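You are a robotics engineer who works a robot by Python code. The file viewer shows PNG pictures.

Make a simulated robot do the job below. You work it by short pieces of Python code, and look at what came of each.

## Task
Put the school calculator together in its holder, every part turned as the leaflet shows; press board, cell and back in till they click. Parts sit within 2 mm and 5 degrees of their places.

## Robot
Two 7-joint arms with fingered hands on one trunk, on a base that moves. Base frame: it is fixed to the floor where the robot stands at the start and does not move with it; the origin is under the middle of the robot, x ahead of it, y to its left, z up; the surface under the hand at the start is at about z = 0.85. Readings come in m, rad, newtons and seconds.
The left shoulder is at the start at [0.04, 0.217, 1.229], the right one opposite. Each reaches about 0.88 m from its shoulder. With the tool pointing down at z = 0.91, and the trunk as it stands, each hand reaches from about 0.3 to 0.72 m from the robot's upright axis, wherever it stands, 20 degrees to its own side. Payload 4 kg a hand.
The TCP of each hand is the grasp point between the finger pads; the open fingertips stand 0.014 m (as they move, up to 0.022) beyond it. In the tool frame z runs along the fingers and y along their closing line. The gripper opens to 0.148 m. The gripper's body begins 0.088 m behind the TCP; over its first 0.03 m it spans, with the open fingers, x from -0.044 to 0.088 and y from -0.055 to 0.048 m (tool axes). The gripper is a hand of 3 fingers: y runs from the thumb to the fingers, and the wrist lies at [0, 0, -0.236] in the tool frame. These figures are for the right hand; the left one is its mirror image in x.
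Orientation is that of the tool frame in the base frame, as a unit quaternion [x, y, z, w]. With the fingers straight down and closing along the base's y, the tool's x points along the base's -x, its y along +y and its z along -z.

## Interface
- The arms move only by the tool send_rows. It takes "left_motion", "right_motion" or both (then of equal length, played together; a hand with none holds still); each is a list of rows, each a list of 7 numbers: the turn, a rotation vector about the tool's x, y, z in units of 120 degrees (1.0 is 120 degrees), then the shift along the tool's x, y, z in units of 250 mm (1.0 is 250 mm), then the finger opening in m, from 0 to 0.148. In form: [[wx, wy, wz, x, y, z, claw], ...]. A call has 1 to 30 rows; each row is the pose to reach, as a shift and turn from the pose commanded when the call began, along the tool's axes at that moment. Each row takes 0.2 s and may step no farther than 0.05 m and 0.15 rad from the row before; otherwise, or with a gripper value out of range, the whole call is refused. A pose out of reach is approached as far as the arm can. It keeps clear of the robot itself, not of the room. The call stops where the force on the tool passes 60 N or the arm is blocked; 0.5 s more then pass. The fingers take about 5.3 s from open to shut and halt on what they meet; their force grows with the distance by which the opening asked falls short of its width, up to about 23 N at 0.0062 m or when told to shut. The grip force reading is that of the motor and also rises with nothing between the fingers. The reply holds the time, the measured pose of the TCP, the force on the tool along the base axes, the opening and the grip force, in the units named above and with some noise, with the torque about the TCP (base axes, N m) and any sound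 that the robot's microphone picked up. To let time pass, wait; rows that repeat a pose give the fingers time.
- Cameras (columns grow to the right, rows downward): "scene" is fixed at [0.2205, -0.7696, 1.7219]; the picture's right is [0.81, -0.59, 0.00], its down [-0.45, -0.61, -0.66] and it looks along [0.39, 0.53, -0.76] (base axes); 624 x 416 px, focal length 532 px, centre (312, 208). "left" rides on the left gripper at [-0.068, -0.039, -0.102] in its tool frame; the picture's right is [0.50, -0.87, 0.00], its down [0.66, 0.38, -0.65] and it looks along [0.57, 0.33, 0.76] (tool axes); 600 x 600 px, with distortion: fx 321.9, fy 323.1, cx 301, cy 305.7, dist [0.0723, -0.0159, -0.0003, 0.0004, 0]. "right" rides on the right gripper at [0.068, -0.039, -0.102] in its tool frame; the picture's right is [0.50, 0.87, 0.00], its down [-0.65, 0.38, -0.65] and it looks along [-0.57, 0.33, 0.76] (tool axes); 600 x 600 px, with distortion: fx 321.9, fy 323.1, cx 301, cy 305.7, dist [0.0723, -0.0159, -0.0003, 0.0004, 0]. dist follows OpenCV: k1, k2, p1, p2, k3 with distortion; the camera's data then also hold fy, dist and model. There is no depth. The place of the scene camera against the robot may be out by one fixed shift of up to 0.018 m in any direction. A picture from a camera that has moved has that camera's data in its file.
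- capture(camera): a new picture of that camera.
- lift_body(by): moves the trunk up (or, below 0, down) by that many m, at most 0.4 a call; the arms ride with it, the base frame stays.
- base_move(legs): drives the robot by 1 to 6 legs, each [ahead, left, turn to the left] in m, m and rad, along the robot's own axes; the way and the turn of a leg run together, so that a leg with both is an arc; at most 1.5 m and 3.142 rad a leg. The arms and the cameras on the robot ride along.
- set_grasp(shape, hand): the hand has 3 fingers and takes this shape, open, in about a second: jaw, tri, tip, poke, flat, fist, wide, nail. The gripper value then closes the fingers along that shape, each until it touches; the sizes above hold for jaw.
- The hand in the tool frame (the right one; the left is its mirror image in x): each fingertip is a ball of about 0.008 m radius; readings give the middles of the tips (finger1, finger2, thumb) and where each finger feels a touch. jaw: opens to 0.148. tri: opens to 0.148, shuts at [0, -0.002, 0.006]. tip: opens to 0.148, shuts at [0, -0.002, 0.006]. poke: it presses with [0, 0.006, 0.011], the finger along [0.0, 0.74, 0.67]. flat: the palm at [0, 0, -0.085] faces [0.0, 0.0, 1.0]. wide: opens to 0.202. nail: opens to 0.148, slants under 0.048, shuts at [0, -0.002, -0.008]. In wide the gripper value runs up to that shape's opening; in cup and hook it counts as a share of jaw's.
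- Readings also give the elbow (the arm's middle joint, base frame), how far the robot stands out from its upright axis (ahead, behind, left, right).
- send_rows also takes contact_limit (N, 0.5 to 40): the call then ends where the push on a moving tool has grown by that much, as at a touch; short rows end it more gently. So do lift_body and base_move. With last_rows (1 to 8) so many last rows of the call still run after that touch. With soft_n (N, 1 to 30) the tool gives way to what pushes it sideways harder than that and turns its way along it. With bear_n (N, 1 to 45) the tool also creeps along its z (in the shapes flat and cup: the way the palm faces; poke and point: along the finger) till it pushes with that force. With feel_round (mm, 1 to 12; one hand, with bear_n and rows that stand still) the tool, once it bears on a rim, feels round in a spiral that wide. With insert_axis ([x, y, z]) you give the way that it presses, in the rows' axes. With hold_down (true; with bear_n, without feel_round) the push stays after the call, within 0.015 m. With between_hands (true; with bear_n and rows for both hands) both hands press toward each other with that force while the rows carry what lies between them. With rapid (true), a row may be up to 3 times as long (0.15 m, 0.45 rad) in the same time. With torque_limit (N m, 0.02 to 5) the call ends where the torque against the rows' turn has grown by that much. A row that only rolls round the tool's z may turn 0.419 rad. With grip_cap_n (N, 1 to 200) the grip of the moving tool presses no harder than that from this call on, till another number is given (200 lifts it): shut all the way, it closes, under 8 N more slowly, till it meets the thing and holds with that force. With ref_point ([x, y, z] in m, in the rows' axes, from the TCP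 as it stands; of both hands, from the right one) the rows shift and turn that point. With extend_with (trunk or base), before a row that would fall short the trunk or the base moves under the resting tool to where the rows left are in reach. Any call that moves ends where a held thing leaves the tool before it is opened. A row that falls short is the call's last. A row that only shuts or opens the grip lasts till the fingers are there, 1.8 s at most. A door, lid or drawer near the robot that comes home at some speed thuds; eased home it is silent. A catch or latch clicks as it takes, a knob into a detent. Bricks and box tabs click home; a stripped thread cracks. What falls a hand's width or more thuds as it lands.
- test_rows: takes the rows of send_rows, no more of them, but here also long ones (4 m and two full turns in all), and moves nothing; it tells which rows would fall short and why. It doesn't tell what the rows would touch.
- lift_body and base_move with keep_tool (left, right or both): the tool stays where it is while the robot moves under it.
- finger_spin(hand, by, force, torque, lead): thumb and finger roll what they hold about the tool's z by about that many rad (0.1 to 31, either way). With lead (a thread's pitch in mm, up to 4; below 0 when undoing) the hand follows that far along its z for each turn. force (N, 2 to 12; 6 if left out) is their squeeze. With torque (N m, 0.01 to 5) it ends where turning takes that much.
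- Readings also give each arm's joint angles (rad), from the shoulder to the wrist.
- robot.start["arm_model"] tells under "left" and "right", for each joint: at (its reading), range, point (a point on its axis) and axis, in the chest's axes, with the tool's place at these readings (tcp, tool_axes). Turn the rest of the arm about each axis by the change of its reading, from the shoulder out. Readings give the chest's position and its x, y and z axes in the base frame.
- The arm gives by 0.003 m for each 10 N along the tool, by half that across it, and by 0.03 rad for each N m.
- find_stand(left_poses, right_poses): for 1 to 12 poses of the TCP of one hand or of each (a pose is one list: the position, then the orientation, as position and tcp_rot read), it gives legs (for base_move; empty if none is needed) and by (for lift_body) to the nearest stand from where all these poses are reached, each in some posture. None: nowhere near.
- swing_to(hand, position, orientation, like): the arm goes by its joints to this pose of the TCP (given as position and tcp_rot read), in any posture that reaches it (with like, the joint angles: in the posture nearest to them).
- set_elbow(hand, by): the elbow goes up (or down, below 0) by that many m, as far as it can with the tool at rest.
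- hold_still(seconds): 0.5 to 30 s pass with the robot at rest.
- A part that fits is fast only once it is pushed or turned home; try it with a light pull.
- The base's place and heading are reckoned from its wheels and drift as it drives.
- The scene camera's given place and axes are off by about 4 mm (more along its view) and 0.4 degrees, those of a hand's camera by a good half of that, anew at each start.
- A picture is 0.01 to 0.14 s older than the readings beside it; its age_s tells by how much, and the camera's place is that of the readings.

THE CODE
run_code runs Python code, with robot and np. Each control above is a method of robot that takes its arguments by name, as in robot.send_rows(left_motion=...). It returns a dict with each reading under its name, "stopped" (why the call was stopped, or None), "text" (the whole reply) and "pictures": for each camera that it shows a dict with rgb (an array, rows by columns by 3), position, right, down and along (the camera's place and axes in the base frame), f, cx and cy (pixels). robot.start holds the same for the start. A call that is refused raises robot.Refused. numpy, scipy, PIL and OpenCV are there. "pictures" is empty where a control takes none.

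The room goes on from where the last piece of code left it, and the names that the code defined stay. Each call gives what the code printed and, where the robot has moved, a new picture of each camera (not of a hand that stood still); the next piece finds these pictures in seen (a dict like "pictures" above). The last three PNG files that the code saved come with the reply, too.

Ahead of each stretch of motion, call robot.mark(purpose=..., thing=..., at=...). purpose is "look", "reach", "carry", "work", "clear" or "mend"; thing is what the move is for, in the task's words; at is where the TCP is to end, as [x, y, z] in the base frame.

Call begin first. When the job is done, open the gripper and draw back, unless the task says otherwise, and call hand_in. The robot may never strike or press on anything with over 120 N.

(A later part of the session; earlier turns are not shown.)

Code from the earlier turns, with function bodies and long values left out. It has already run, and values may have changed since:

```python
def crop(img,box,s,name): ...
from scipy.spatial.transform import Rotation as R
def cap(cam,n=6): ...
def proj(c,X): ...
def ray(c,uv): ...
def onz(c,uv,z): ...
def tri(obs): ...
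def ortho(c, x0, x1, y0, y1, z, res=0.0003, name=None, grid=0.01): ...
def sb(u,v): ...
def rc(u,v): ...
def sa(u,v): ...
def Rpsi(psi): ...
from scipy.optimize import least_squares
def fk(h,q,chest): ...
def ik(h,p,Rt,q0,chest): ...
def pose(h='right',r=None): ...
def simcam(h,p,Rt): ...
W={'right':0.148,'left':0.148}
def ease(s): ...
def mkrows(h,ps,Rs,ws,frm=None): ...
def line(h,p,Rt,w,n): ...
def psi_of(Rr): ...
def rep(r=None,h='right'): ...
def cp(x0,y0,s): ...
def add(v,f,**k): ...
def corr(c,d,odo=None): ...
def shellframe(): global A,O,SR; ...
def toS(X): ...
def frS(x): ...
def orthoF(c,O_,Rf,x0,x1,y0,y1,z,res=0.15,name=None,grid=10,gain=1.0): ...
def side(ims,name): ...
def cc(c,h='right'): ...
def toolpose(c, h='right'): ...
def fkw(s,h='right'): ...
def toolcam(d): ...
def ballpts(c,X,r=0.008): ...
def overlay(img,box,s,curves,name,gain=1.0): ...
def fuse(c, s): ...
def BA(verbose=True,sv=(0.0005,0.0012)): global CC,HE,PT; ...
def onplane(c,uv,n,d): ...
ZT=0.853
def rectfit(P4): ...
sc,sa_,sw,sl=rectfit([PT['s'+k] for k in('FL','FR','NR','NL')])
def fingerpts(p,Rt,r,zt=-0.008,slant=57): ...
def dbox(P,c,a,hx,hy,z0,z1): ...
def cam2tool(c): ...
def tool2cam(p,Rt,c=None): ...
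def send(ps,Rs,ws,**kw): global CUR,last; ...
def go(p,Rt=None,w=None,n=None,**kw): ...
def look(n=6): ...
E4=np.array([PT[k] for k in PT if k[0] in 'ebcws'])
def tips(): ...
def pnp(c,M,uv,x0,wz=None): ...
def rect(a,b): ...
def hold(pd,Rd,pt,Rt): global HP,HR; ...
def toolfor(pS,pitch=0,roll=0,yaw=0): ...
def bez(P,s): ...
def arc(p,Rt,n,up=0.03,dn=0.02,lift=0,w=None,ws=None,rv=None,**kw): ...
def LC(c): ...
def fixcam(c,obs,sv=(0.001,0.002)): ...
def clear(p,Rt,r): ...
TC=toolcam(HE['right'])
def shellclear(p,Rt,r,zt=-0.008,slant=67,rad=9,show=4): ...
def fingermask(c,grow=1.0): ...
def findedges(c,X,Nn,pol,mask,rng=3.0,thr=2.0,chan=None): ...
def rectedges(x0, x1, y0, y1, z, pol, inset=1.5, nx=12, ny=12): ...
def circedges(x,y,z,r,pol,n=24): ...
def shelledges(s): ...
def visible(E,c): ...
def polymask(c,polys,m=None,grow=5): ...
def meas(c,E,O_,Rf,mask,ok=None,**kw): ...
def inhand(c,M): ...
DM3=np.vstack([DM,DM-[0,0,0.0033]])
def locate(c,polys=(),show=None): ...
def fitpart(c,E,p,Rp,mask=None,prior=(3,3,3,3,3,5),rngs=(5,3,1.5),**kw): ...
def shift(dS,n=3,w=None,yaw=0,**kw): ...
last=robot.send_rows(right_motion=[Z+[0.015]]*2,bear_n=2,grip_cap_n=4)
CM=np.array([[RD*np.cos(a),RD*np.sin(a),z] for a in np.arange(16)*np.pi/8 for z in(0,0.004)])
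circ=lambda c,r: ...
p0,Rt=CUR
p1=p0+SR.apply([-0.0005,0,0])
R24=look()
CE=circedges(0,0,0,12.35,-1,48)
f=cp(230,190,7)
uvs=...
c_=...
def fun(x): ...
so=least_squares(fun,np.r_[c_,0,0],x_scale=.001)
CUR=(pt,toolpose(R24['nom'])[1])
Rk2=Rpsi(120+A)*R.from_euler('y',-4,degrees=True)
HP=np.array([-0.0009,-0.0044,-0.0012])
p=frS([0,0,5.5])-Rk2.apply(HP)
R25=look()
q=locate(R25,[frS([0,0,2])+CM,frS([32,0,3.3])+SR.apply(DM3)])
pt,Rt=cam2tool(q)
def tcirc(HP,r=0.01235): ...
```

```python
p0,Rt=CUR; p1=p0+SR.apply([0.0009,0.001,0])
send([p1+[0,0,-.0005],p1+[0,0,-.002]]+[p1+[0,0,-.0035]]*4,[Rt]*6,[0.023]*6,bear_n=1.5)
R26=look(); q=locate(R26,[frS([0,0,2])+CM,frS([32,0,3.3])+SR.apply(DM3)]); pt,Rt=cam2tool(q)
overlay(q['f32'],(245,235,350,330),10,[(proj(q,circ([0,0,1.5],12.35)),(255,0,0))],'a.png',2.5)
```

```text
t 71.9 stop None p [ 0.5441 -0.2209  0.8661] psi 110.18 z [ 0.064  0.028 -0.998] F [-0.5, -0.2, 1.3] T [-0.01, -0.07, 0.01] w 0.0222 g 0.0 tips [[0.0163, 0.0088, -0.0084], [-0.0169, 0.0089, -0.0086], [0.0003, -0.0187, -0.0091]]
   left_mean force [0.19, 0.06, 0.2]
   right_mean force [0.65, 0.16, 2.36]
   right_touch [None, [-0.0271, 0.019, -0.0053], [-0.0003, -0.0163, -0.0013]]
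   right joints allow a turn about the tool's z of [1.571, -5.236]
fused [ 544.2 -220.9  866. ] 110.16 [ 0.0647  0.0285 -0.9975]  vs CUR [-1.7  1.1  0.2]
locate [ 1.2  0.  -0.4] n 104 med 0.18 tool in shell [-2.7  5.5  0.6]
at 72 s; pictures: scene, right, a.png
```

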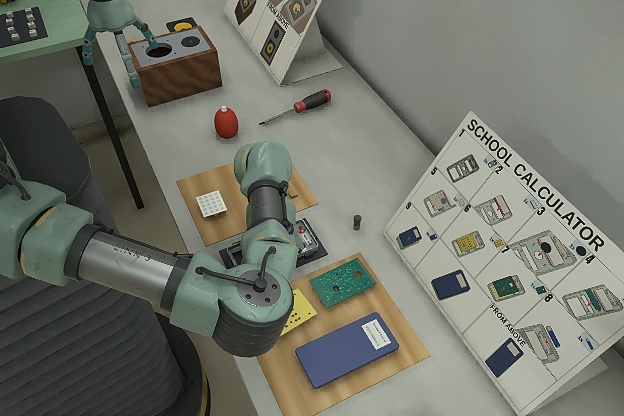

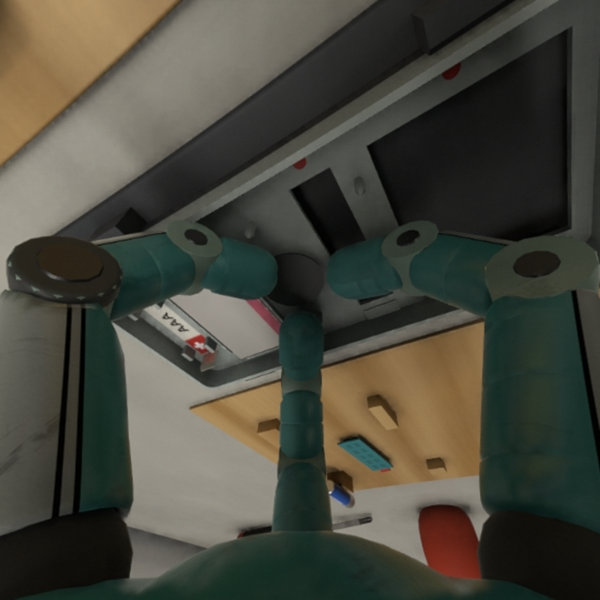

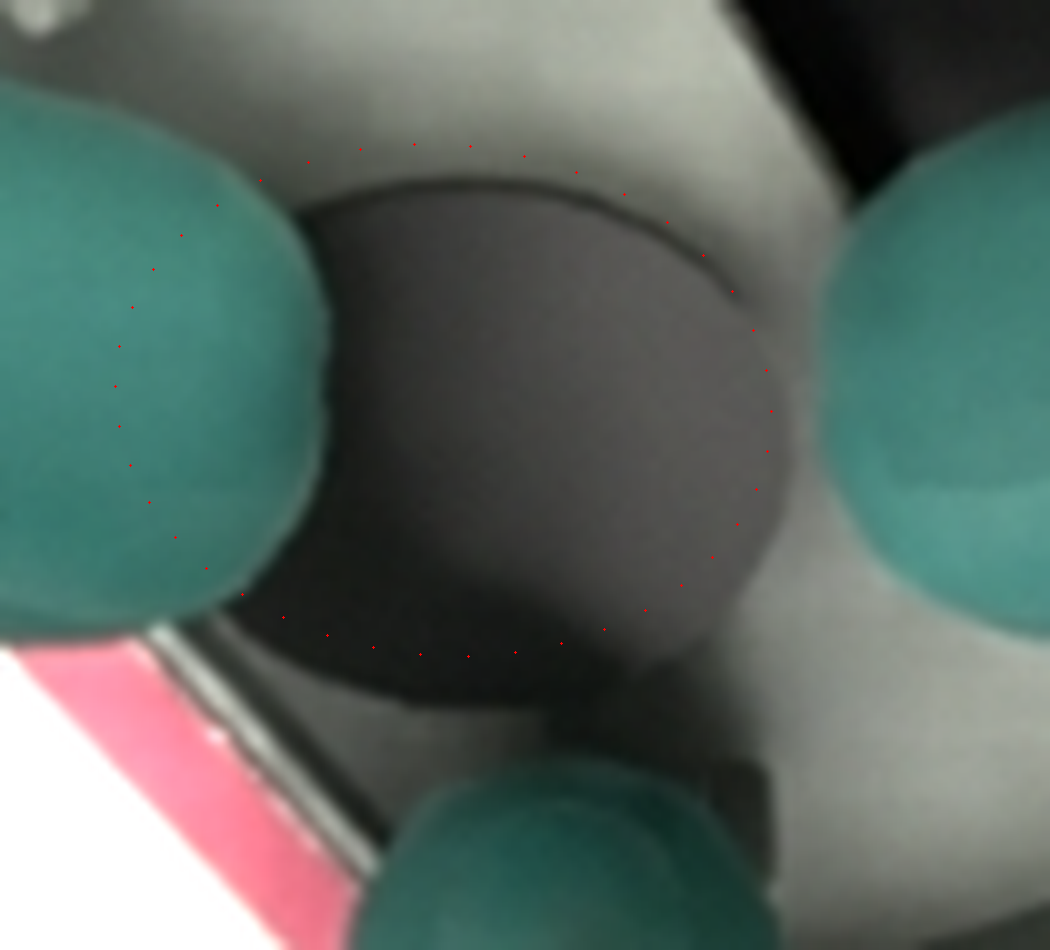

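```python
p0,Rt=CUR; d=SR.apply([0.0027,-0.0053,0])
send([p0+d*s for s in(.25,.5,.75,1,1,1)],[Rt]*6,[0.023]*4+[0.030]*2,bear_n=2); W['right']=0.030
R27=look(); q=locate(R27,[frS([0,0,2])+CM,frS([32,0,3.3])+SR.apply(DM3)]); pt,Rt=cam2tool(q)
overlay(q['f32'],(245,235,350,330),10,[(proj(q,circ([0,0,1.0],12.35)),(255,0,0))],'a.png',2.5)
```

```text
t 73.8 stop None p [ 0.5471 -0.2258  0.8688] psi 110.28 z [ 0.069  0.024 -0.997] F [-1.0, 3.0, 3.8] T [-0.17, -0.05, 0.04] w 0.031 g 0.0 tips [[0.0204, 0.0108, -0.0081], [-0.0195, 0.0111, -0.0081], [0.0004, -0.0253, -0.0081]]
   left_mean force [0.15, 0.15, -0.12]
   right_mean force [-0.35, 3.17, 4.65]
   right_touch [None, None, [0.0023, -0.0425, -0.0061]]
   right joints allow a turn about the tool's z of [1.571, -5.236]
fused [ 546.4 -226.   868.3] 110.27 [ 0.0689  0.0236 -0.9973]  vs CUR [-1.2  1.7  2.5]
locate [ 0.7  0.3 -0.9] n 112 med 0.19 tool in shell [-0.2  1.   2.4]
at 74 s; pictures: scene, right, a.png
```

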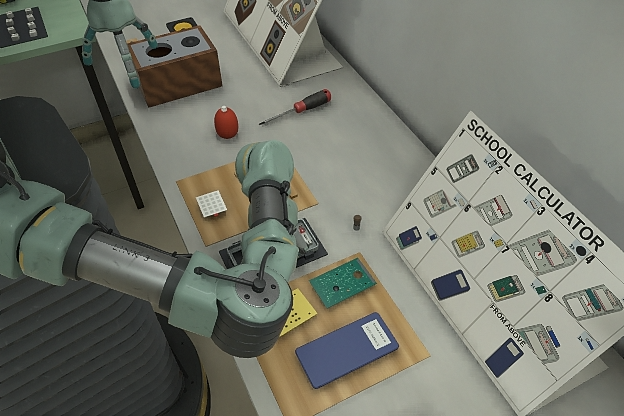

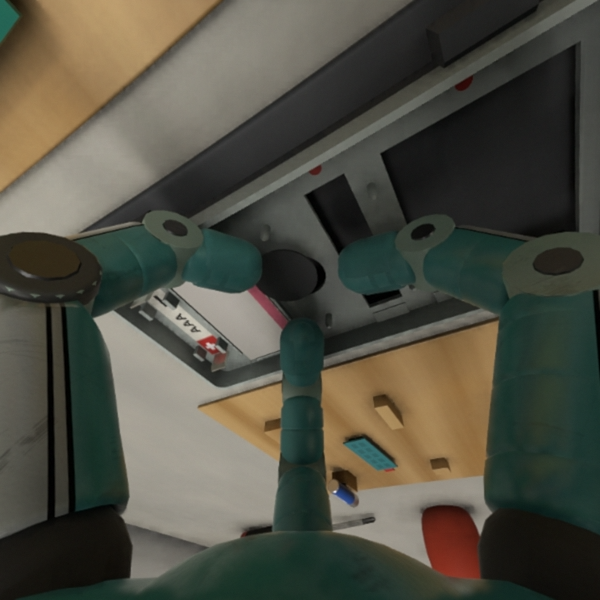

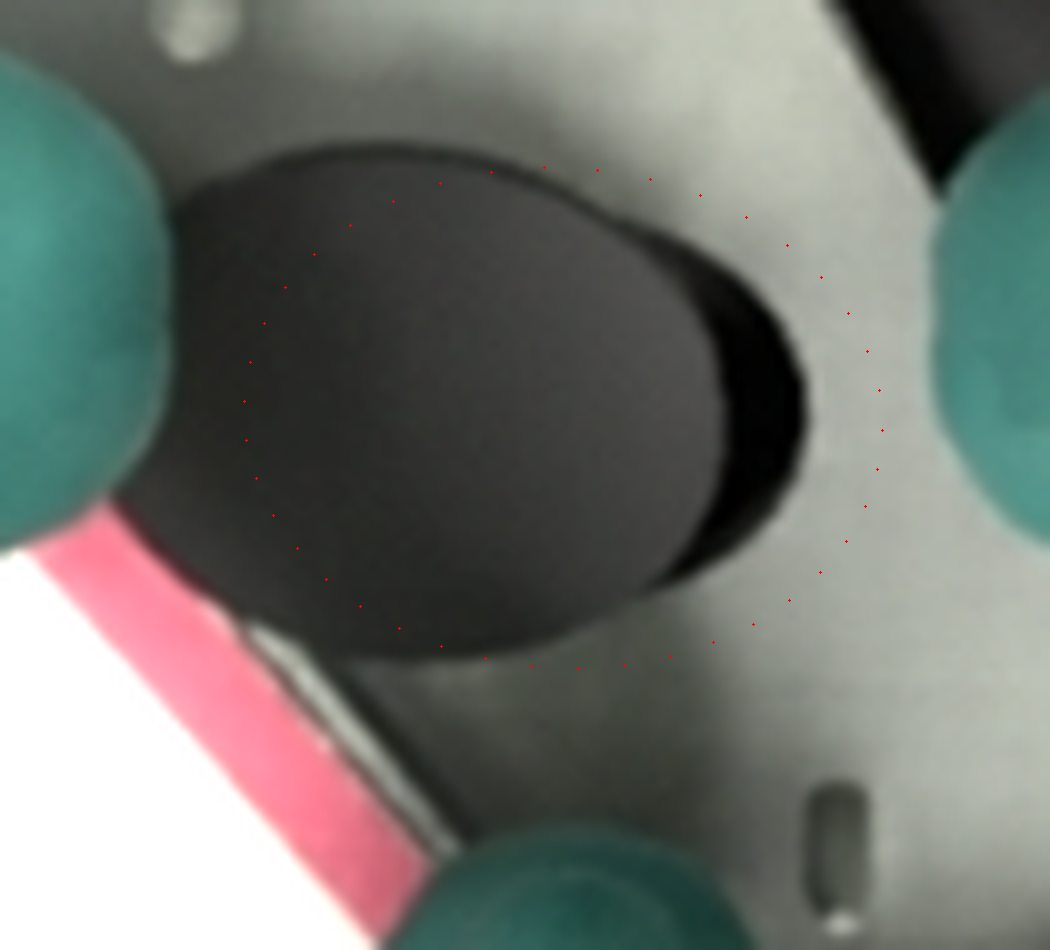

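```python
def fitdisc(q,uvs,zs):
    pt,Rt=cam2tool(q)
    for zz in zs:
        Pc=np.array([onz(q,u,O[2]+zz/1000) for u in uvs])
        so=least_squares(lambda x:(np.linalg.norm(Pc[:,:2]-x[:2],axis=1)-x[2])*1000,np.r_[pt[:2],0.0117]); c_=np.r_[so.x[:2],O[2]+zz/1000]; print(toS(c_).round(2),'r',round(so.x[2]*1000,2),so.fun.std().round(2))
    def fun(x):
        n=(SR*R.from_euler('xy',x[3:5])).apply([0,0,1]); Pc=np.array([onplane(q,u,n,n@x[:3]) for u in uvs]); return (np.linalg.norm(Pc-x[:3],axis=1)-0.01235)*1000
    so=least_squares(fun,np.r_[c_,0,0],x_scale=.001); print('free',toS(so.x[:3]).round(1),np.degrees(so.x[3:]).round(1),so.fun.std().round(2))
    print('tips',[toS(pt+Rt.apply(t)).round(1) for t in last['right_fingertips']])
f=cp(245,235,10)
fitdisc(q,[f(*u) for u in((230,190),(300,163),(380,155),(480,170),(580,208),(660,262),(715,350),(727,430),(710,520),(660,583),(560,635),(430,660),(330,650),(220,603),(150,545),(112,498))],(2,3,4))
```

```text
[ 4.58 -3.87  2.  ] r 12.32 0.11
[ 4.08 -4.52  3.  ] r 12.19 0.11
[ 3.59 -5.17  4.  ] r 12.06 0.11
free [ 4.3 -4.3  2.6] [-0.7  0.8] 0.09
tips [array([-23.7,  -0. ,   9. ]), array([10.6, 20.2, 11.6]), array([ 11.6, -21.3,  10.7])]
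at 74 s; pictures: none, as the robot has not moved
```

```python
CUR=(pt,CUR[1]); p1=frS([0.6,0.2,1.2]); Rk3=Rpsi(120+A)*R.from_euler('y',-1,degrees=True)
ss=(.25,.5,.75,1,1,1); rv=(CUR[1].inv()*Rk3).as_rotvec()
send([pt+(p1-pt)*s for s in ss],[CUR[1]*R.from_rotvec(rv*s) for s in ss],[0.026,0.026,0.022,0.022,0.022,0.022],bear_n=1,grip_cap_n=1); W['right']=0.022
R28=look(); q=locate(R28,[frS([0,0,2])+CM,frS([32,0,3.3])+SR.apply(DM3)]); pt,Rt=cam2tool(q)
overlay(q['f32'],(245,235,350,330),10,[(proj(q,circ([0,0,1.0],12.35)),(255,0,0))],'a.png',2.5)
```

```text
t 75.3 stop None p [ 0.5469 -0.2286  0.8692] psi 110.04 z [ 0.017  0.005 -1.   ] F [0.5, -0.1, 2.0] T [-0.06, 0.0, 0.01] w 0.0275 g 0.9 tips [[0.0176, 0.0095, -0.0089], [-0.0177, 0.009, -0.0073], [-0.0002, -0.0228, -0.0081]]
   left_mean force [-0.22, -0.13, -0.23]
   right_mean force [0.35, 0.41, 1.22]
   right_touch [None, None, [0.0001, -0.0391, -0.0056]]
   right joints allow a turn about the tool's z of [1.745, -5.061]
fused [ 547.  -228.9  868.9] 110.03 [ 0.0164  0.0062 -0.9998]  vs CUR [-0.7 -2.3  2.6]
locate [ 0.4  0.6 -0.7] n 118 med 0.20 tool in shell [ 0.6 -1.6  3.1]
at 75 s; pictures: scene, right, a.png
```

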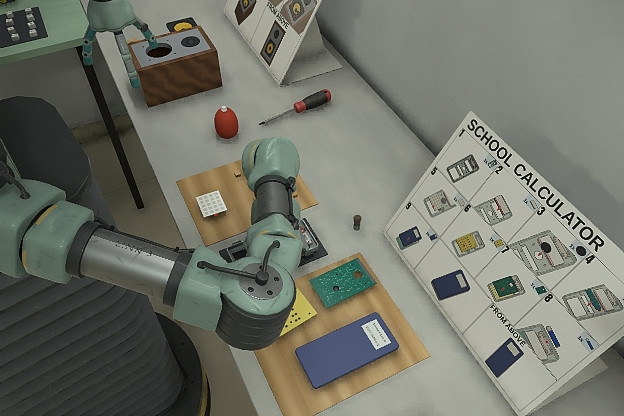

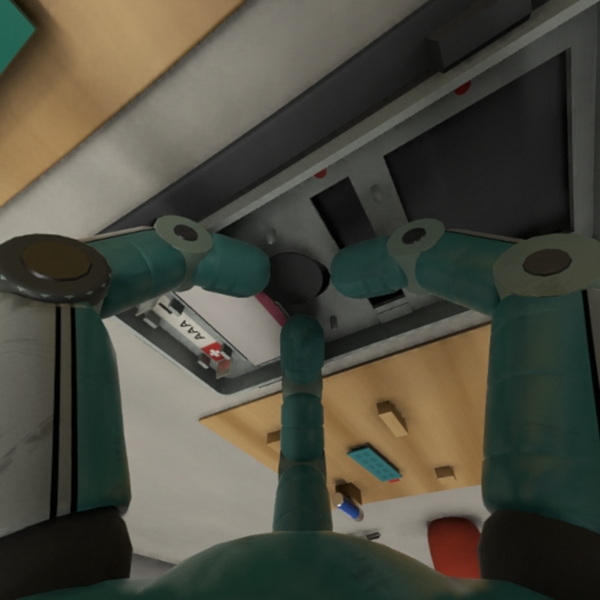

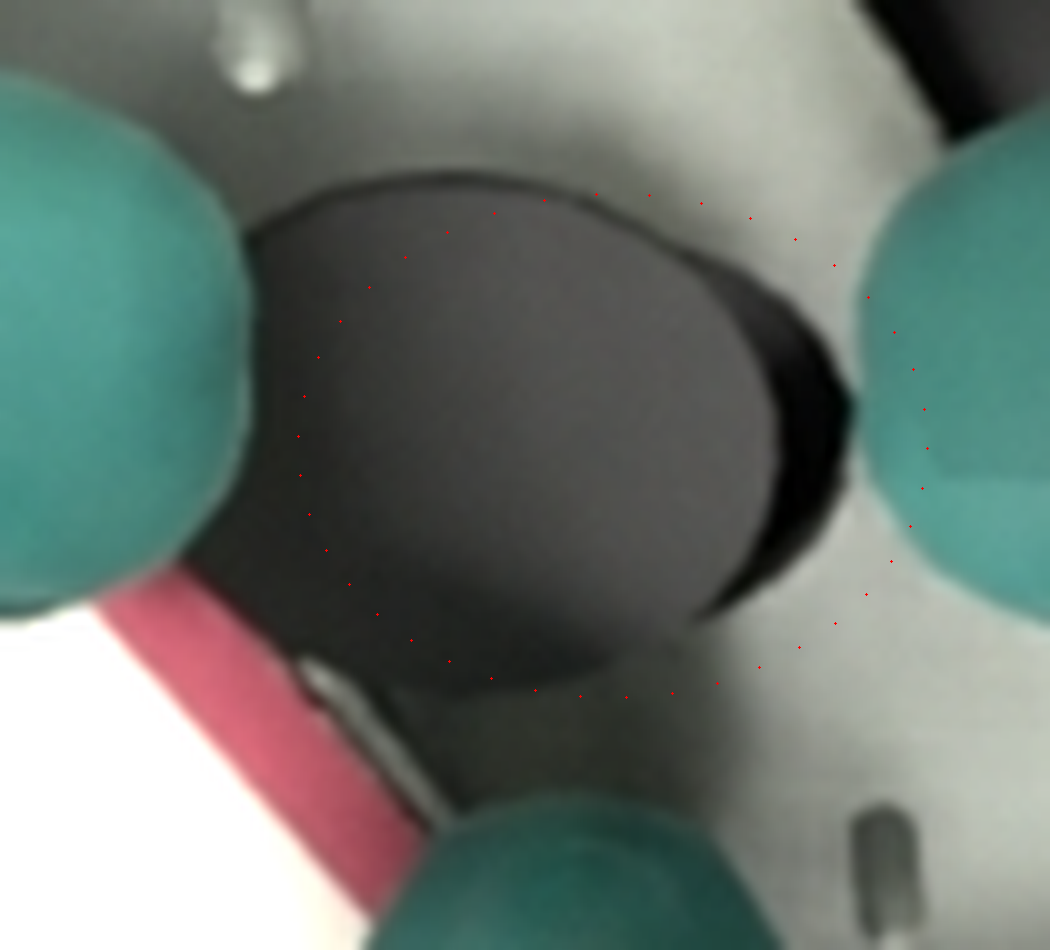

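```python
CUR=(pt,CUR[1])
shift([-2.2,4.5,-1.8],n=5,bear_n=1)
R29=look(); q=locate(R29,[frS([0,0,2])+CM,frS([32,0,3.3])+SR.apply(DM3)]); pt,Rt=cam2tool(q)
print('tips',[toS(pt+Rt.apply(t)).round(1) for t in last['right_fingertips']])
overlay(q['f32'],(245,235,350,330),10,[(proj(q,circ([0,0,1.0],12.35)),(255,0,0))],'a.png',2.5)
```

```text
t 76.8 stop None p [ 0.546  -0.2236  0.8679] psi 109.81 z [ 0.017  0.007 -1.   ] F [-0.7, -0.9, 0.4] T [-0.05, -0.01, 0.01] w 0.0254 g 1.1 tips [[0.0167, 0.01, -0.0095], [-0.0168, 0.0102, -0.0088], [0.0003, -0.021, -0.009]]
   right_touch [None, None, [0.0003, -0.044, -0.0053]]
   right joints allow a turn about the tool's z of [1.571, -5.061]
fused [ 546.  -224.5  867.6] 109.88 [ 0.0162  0.0058 -0.9999]  vs CUR [-0.1 -1.   1.2]
locate [-0.1  0.7  0.2] n 114 med 0.18 tool in shell [-1.7  2.7  2.7]
tips [array([-21.3,   3. ,  11.9]), array([ 7.7, 19.8, 11.8]), array([  8.3, -15.8,  11.6])]
at 77 s; pictures: scene, right, a.png
```

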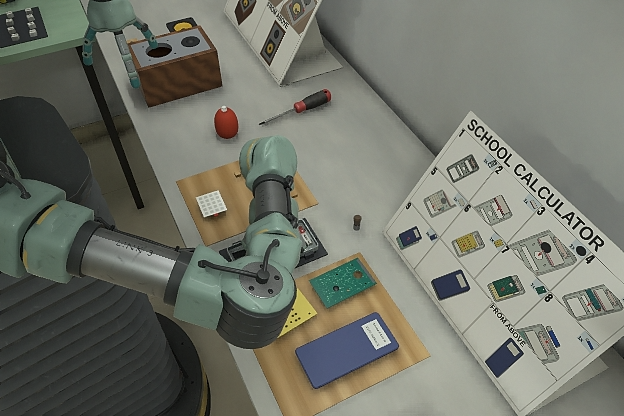

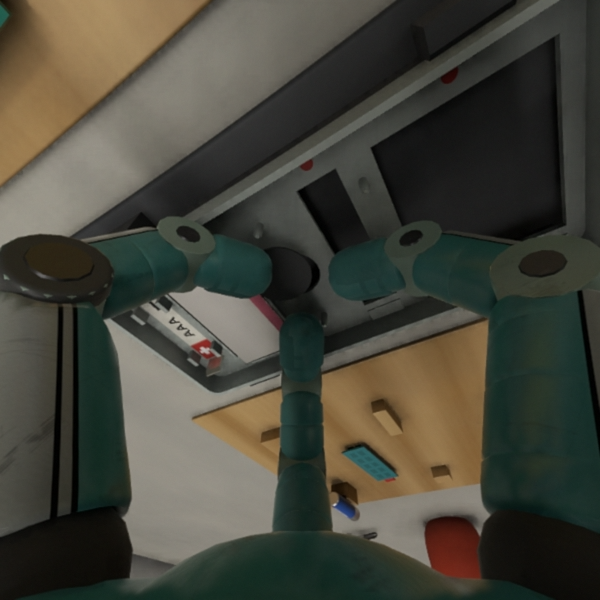

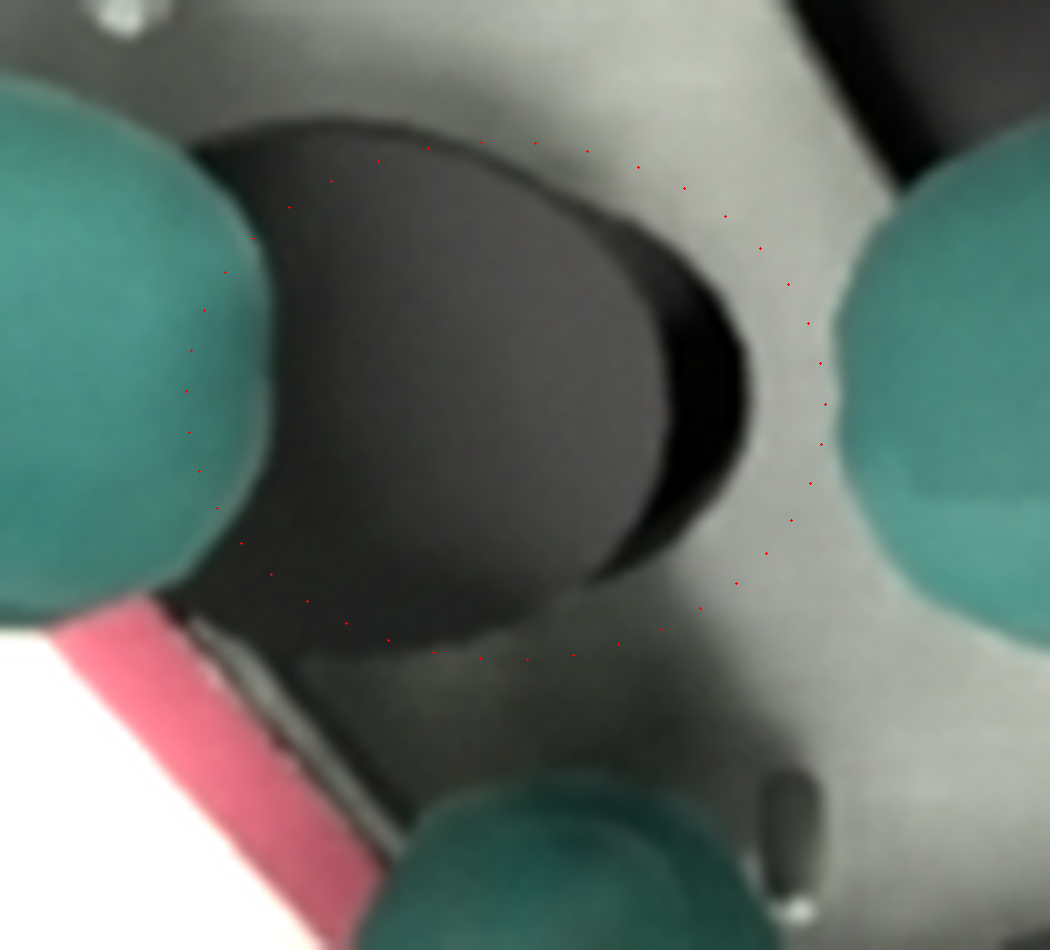

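```python
CUR=(pt,CUR[1]); Rk4=Rpsi(130+A)
tt=np.array([0,-0.044,0.006]); p=frS([10.3,-23.7,9+12])-Rk4.apply(tt); print(toS(p))
robot.mark(purpose="mend",thing="round key",at=[float(x) for x in p-[0,0,0.012]])
arc(p,Rk4,9,up=0.02,dn=0.004,lift=1,w=0.072,ws=[0.026,0.045,0.045],grip_cap_n=4)
R30=look(); q=locate(R30,[frS([3,-3,2])+CM,frS([32,0,3.3])+SR.apply(DM3)]); pt,Rt=cam2tool(q)
print('tips',[toS(pt+Rt.apply(t)).round(1) for t in last['right_fingertips']])
overlay(q['f32'],(110,140,350,340),5,[(proj(q,circ([0,0,1.0],12.35)),(255,0,0))]+tips(),'a.png',2)
```

```text
[-17.98265483  10.0059555   27.        ]
t 79.3 stop None p [ 0.5313 -0.2126  0.8917] psi 120.13 z [ 0.001  0.004 -1.   ] F [-0.6, 0.0, 0.6] T [0.02, -0.03, -0.01] w 0.072 g 0.1 tips [[0.0375, 0.0217, 0.0059], [-0.0384, 0.0225, 0.0059], [0.0004, -0.0432, 0.0062]]
   right joints allow a turn about the tool's z of [1.745, -4.887]
fused [ 530.9 -213.5  891.4] 120.11 [ 9.0e-04  4.8e-03 -1.0e+00]  vs CUR [-0.2  0.3 -0.6]
locate [-0.3  0.8  0. ] n 199 med 0.13 tool in shell [-18.6  11.   26.4]
tips [array([-61.3,   3.6,  20.5]), array([-3.7, 52.9, 20.8]), array([  8.8, -22.4,  19.8])]
at 79 s; pictures: scene, right, a.png
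```

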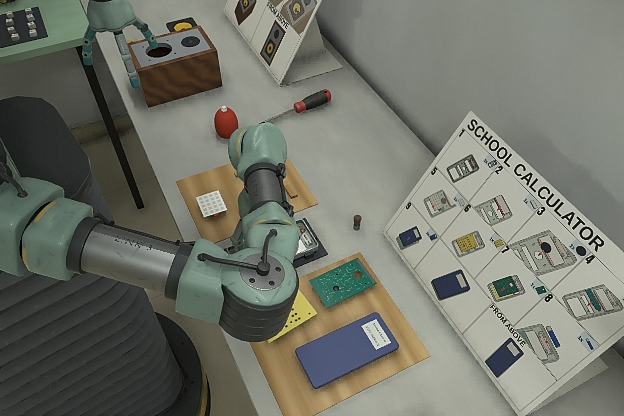

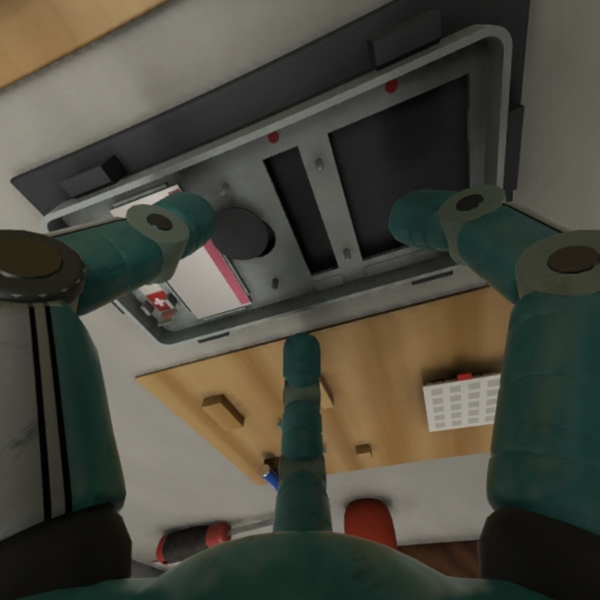

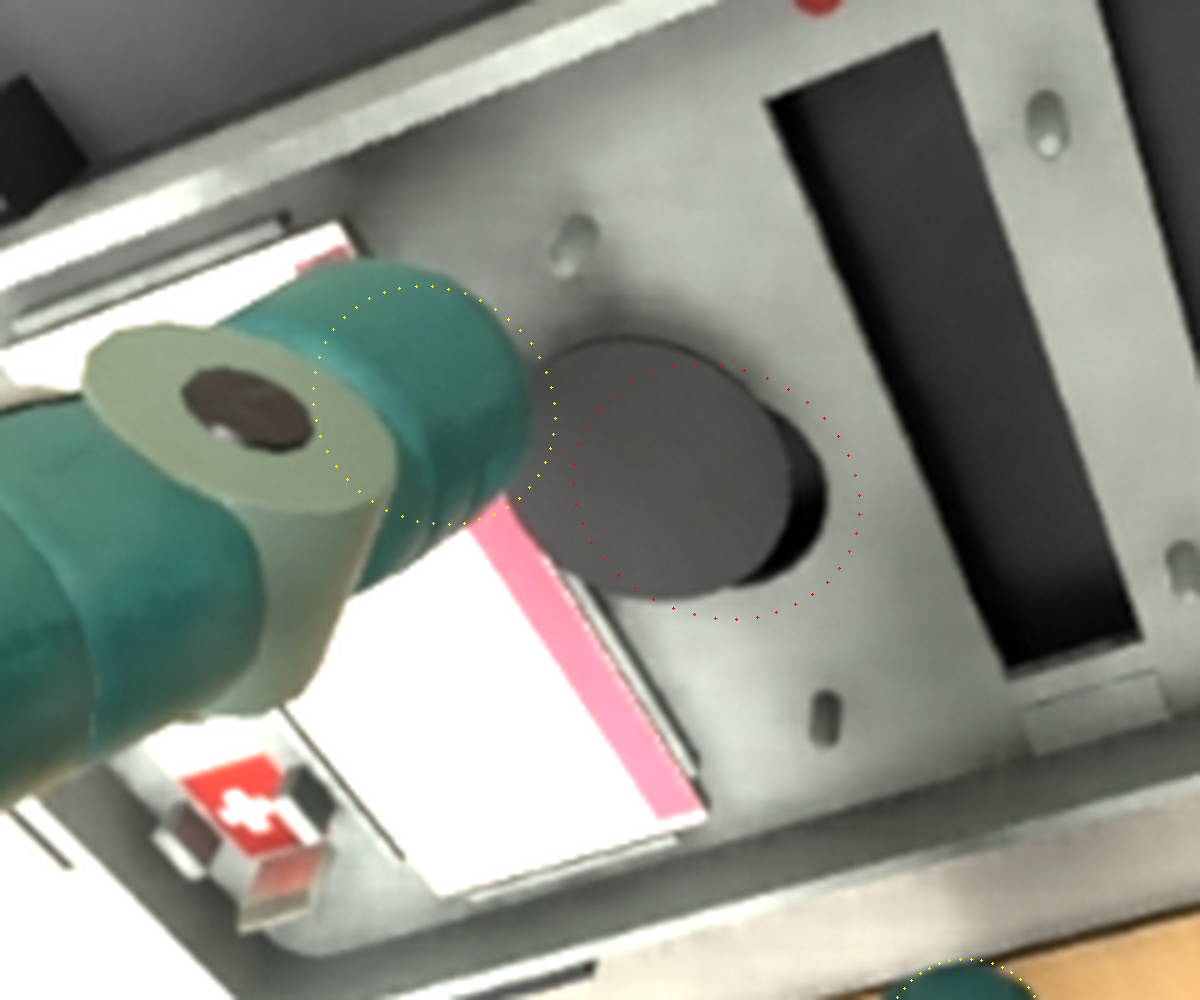

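```python
CUR=(pt,Rk4)
def spath(offs,w=None,**kw):
    p0,Rt=CUR
    if w is None: w=[W['right']]*len(offs)
    W['right']=w[-1]
    return send([p0+SR.apply(np.array(o,float)/1000) for o in offs],[Rt]*len(offs),w,**kw)
b=np.array([0.8,-0.5,-11.0])
spath([[.8,-.5,-4],[.8,-.5,-8],[.8,-.5,-10],b,b+[-.5,1.4,-.2],b+[-1.1,2.8,-.3],b+[-2.2,4.0,-.3],b+[-3.3,5.1,-.3],b+[-4,5.8,-.3]],contact_limit=4)
R31=look(); q=locate(R31,[frS([0,0,2])+CM*1.4,frS([32,0,3.3])+SR.apply(DM3)]); pt,Rt=cam2tool(q)
print('tips',[toS(pt+Rt.apply(t)).round(1) for t in last['right_fingertips']])
overlay(q['f32'],(170,170,320,300),8,[(proj(q,circ([0,0,1.0],12.35)),(255,0,0))],'a.png',2)
```

```text
t 81.6 stop None p [ 0.5272 -0.2089  0.8798] psi 120.13 z [ 0.001  0.004 -1.   ] F [0.8, 0.2, -0.7] T [-0.01, -0.04, 0.0] w 0.072 g 0.0 tips [[0.0375, 0.0217, 0.0059], [-0.0384, 0.0225, 0.0059], [0.0004, -0.0432, 0.0062]]
   right joints allow a turn about the tool's z of [1.745, -4.887]
fused [ 528.1 -208.6  879.6] 120.17 [ 0.     0.006 -1.   ]  vs CUR [-0.3 -1.6 -0.5]
locate [0.5 0.5 0.6] n 198 med 0.15 tool in shell [-21.5  15.2  15.1]
tips [array([-64.2,   7.7,   9.3]), array([-6.6, 57.2,  9.5]), array([  6. , -18.1,   8.6])]
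at 82 s; pictures: scene, right, a.png
```

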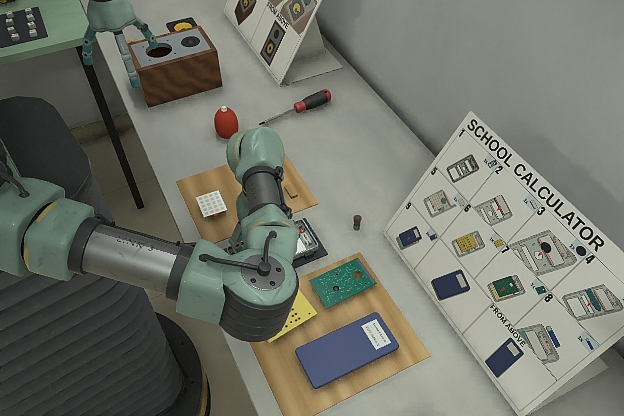

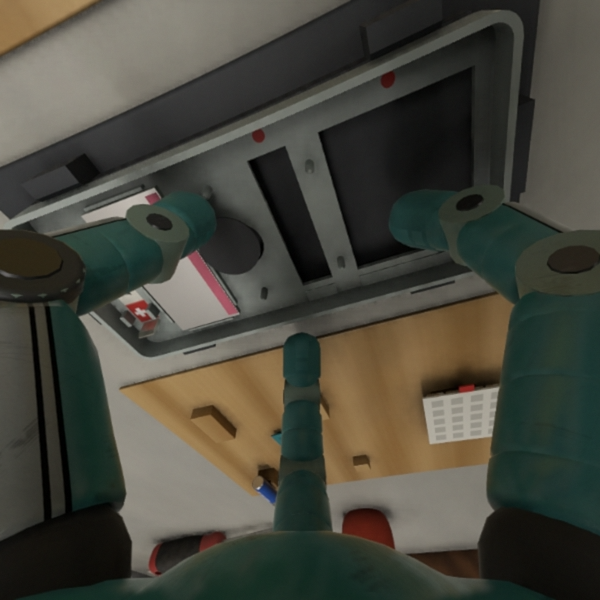

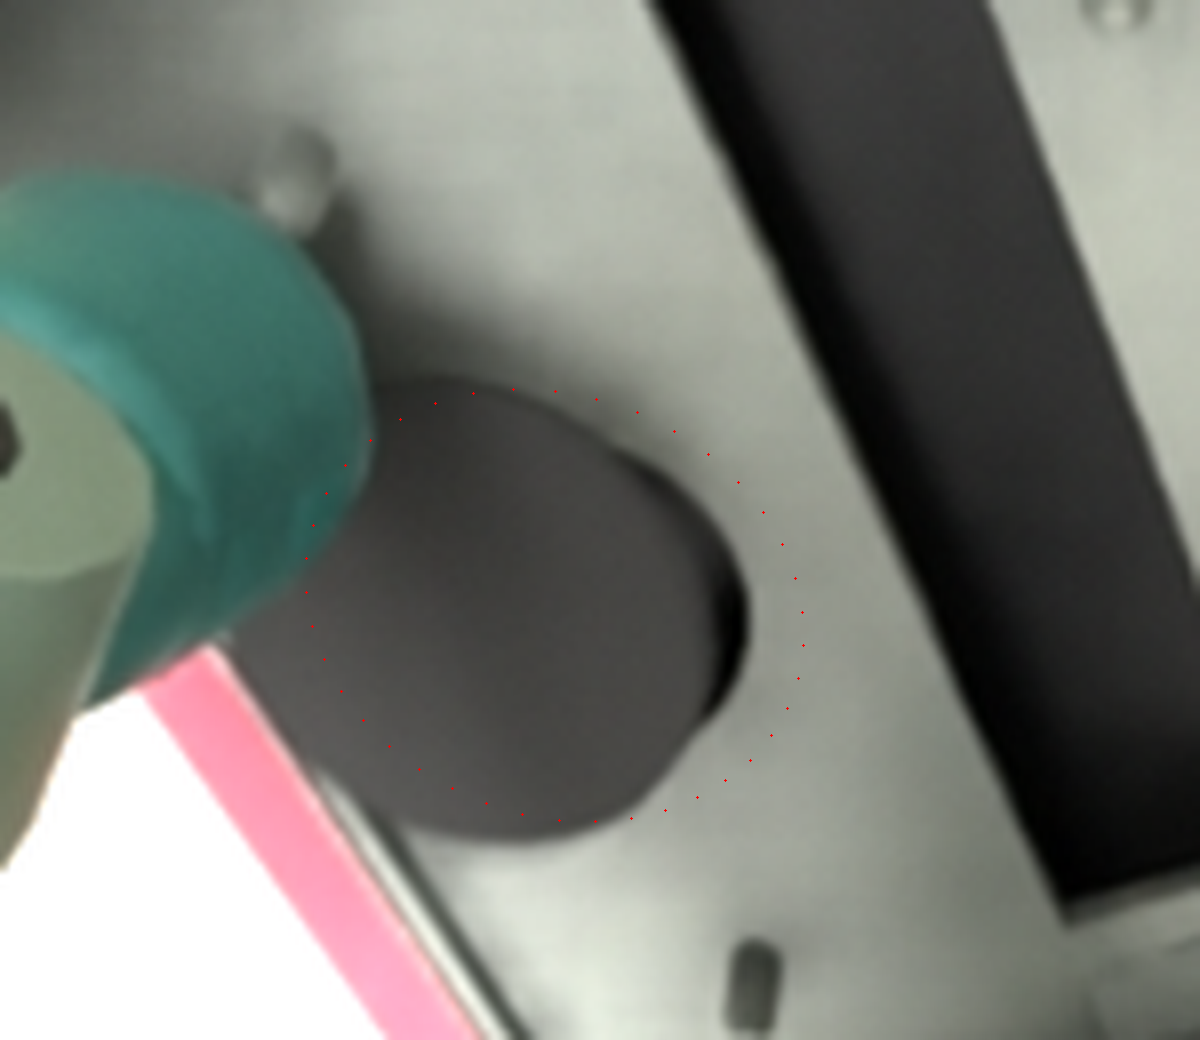

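```python
f=cp(170,170,8)
fitdisc(q,[f(*u) for u in((385,381),(450,376),(530,399),(612,449),(690,540),(717,640),(700,728),(650,795),(600,828),(510,843),(405,826),(320,770),(260,695),(232,635))],(2,3,4))
```

```text
[ 3.74 -1.59  2.  ] r 12.71 0.47
[ 3.3  -2.07  3.  ] r 12.6 0.47
[ 2.85 -2.56  4.  ] r 12.48 0.46
free [ 3.9 -1.6  1.7] [9.5 1.8] 0.09
tips [array([-64.2,   7.7,   9.3]), array([-6.6, 57.2,  9.5]), array([  6. , -18.1,   8.6])]
at 82 s; pictures: none, as the robot has not moved
```

```python
spath([[-.7,.7,-.1],[-1.5,1.4,-.2],[-2.2,2.0,-.3],[-2.9,2.6,-.3]],contact_limit=4)
R32=look(); q=locate(R32,[frS([0,0,2])+CM*1.4,frS([32,0,3.3])+SR.apply(DM3)]); pt,Rt=cam2tool(q)
print('tips',[toS(pt+Rt.apply(t)).round(1) for t in last['right_fingertips']])
overlay(q['f32'],(170,170,320,300),8,[(proj(q,circ([0,0,1.0],12.35)),(255,0,0))],'a.png',2)
```

```text
t 83.9 stop None p [ 0.5255 -0.2045  0.8816] psi 120.13 z [-0.002  0.006 -1.   ] F [0.5, -0.4, -0.3] T [0.0, -0.03, 0.0] w 0.072 g 0.1 tips [[0.0375, 0.0217, 0.0059], [-0.0384, 0.0225, 0.0059], [0.0004, -0.0432, 0.0062]]
   right joints allow a turn about the tool's z of [1.745, -5.061]
fused [ 525.4 -204.4  880.1] 120.11 [-0.001   0.0069 -1.    ]  vs CUR [-0.6 -0.5  0.3]
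locate [ 0.8 -0.5  0.1] n 201 med 0.15 tool in shell [-24.4  17.9  15.1]
tips [array([-67.1,  10.4,   9.2]), array([-9.5, 59.8,  9.5]), array([  3.1, -15.4,   8.6])]
at 84 s; pictures: scene, right, a.png
```

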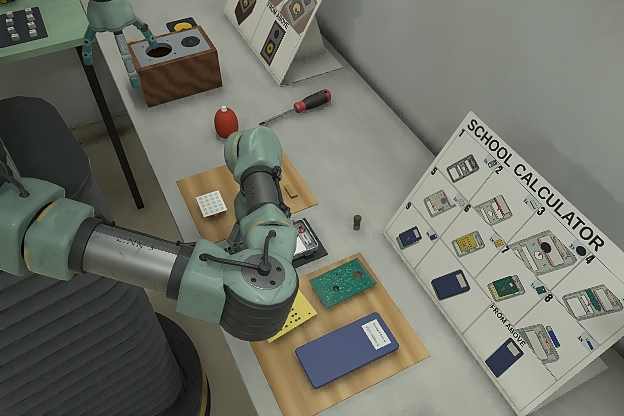

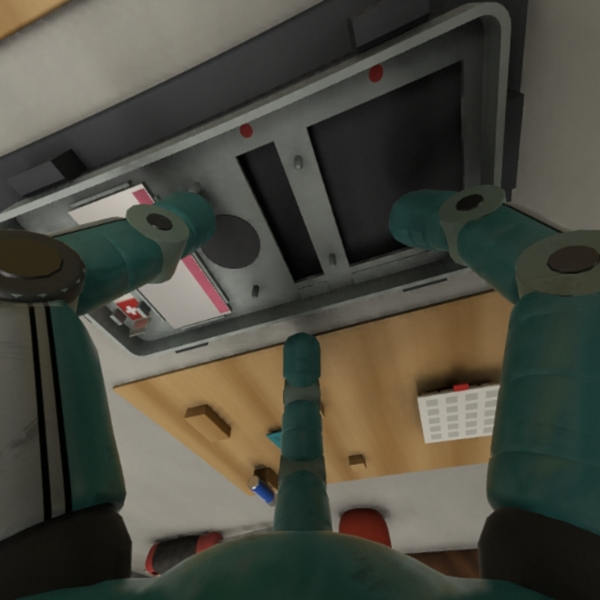

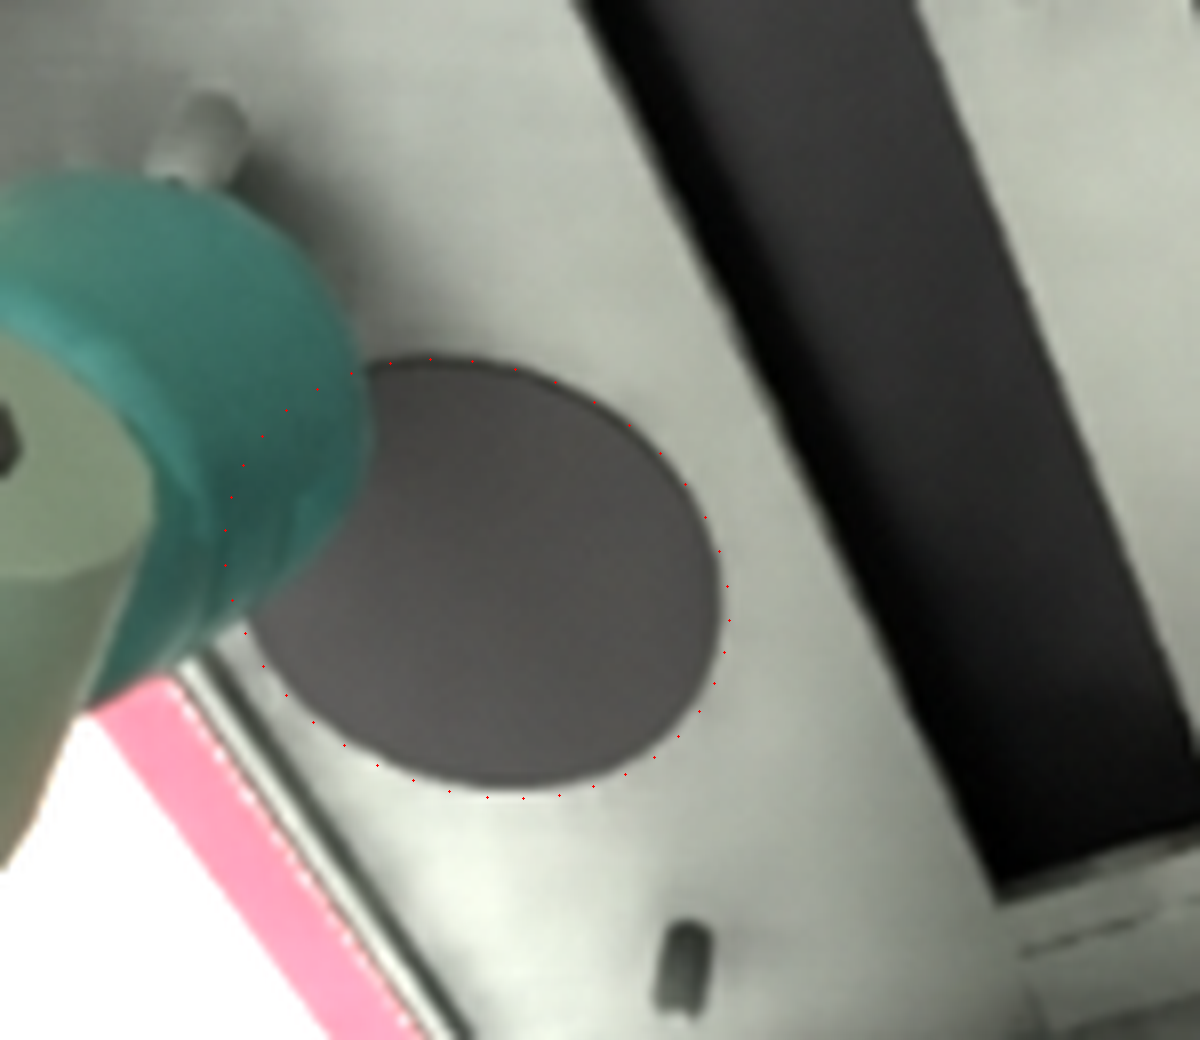

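```python
CUR=(pt,toolpose(R32['nom'])[1])
ER=R.from_euler('z',sa_,degrees=True); Rg=Rpsi(180+sa_); G=np.r_[sc[:2],ZT]+ER.apply([-0.006,-0.001,0])
robot.mark(purpose="reach",thing="teal key strip",at=[float(x) for x in G])
arc(G+[0,0,0.014],Rg,14,up=0.015,dn=0.04,lift=2,w=0.033,ws=[0.072]*2)
R33=look()
TE=rectedges(-8.95,8.95,-30.2,30.2,0,1,2,6,24)
ps_,Rs_=fitpart(R33,TE,sc,ER,chan=[-1,0.3,0.7],prior=(3,3,.3,1,3,5))
overlay(R33['f32'],(100,110,500,420),3,[(R33['puv'],(255,0,0)),(proj(R33,E4),(255,0,255))]+tips(),'a.png',1.6)
```

```text
t 88.3 stop None p [ 0.6187 -0.0463  0.8668] psi 174.41 z [ 0.001 -0.004 -1.   ] F [-0.3, -0.4, 0.0] T [0.0, -0.02, -0.01] w 0.0324 g 0.1 tips [[0.0205, 0.0118, -0.0083], [-0.0208, 0.0119, -0.0079], [0.0003, -0.0252, -0.0073]]
   right joints allow a turn about the tool's z of [2.618, -3.84]
fused [618.3 -46.6 866.3] 174.35 [ 0.002  -0.0041 -1.    ]  vs CUR [-0.3  0.7 -0.7]
part [624.4 -47.9 858.8] in shell [ 45.5 189.4  -6.3] [-0.5  1.3  4.4] n 50 med 0.05
at 88 s; pictures: scene, right, a.png
```

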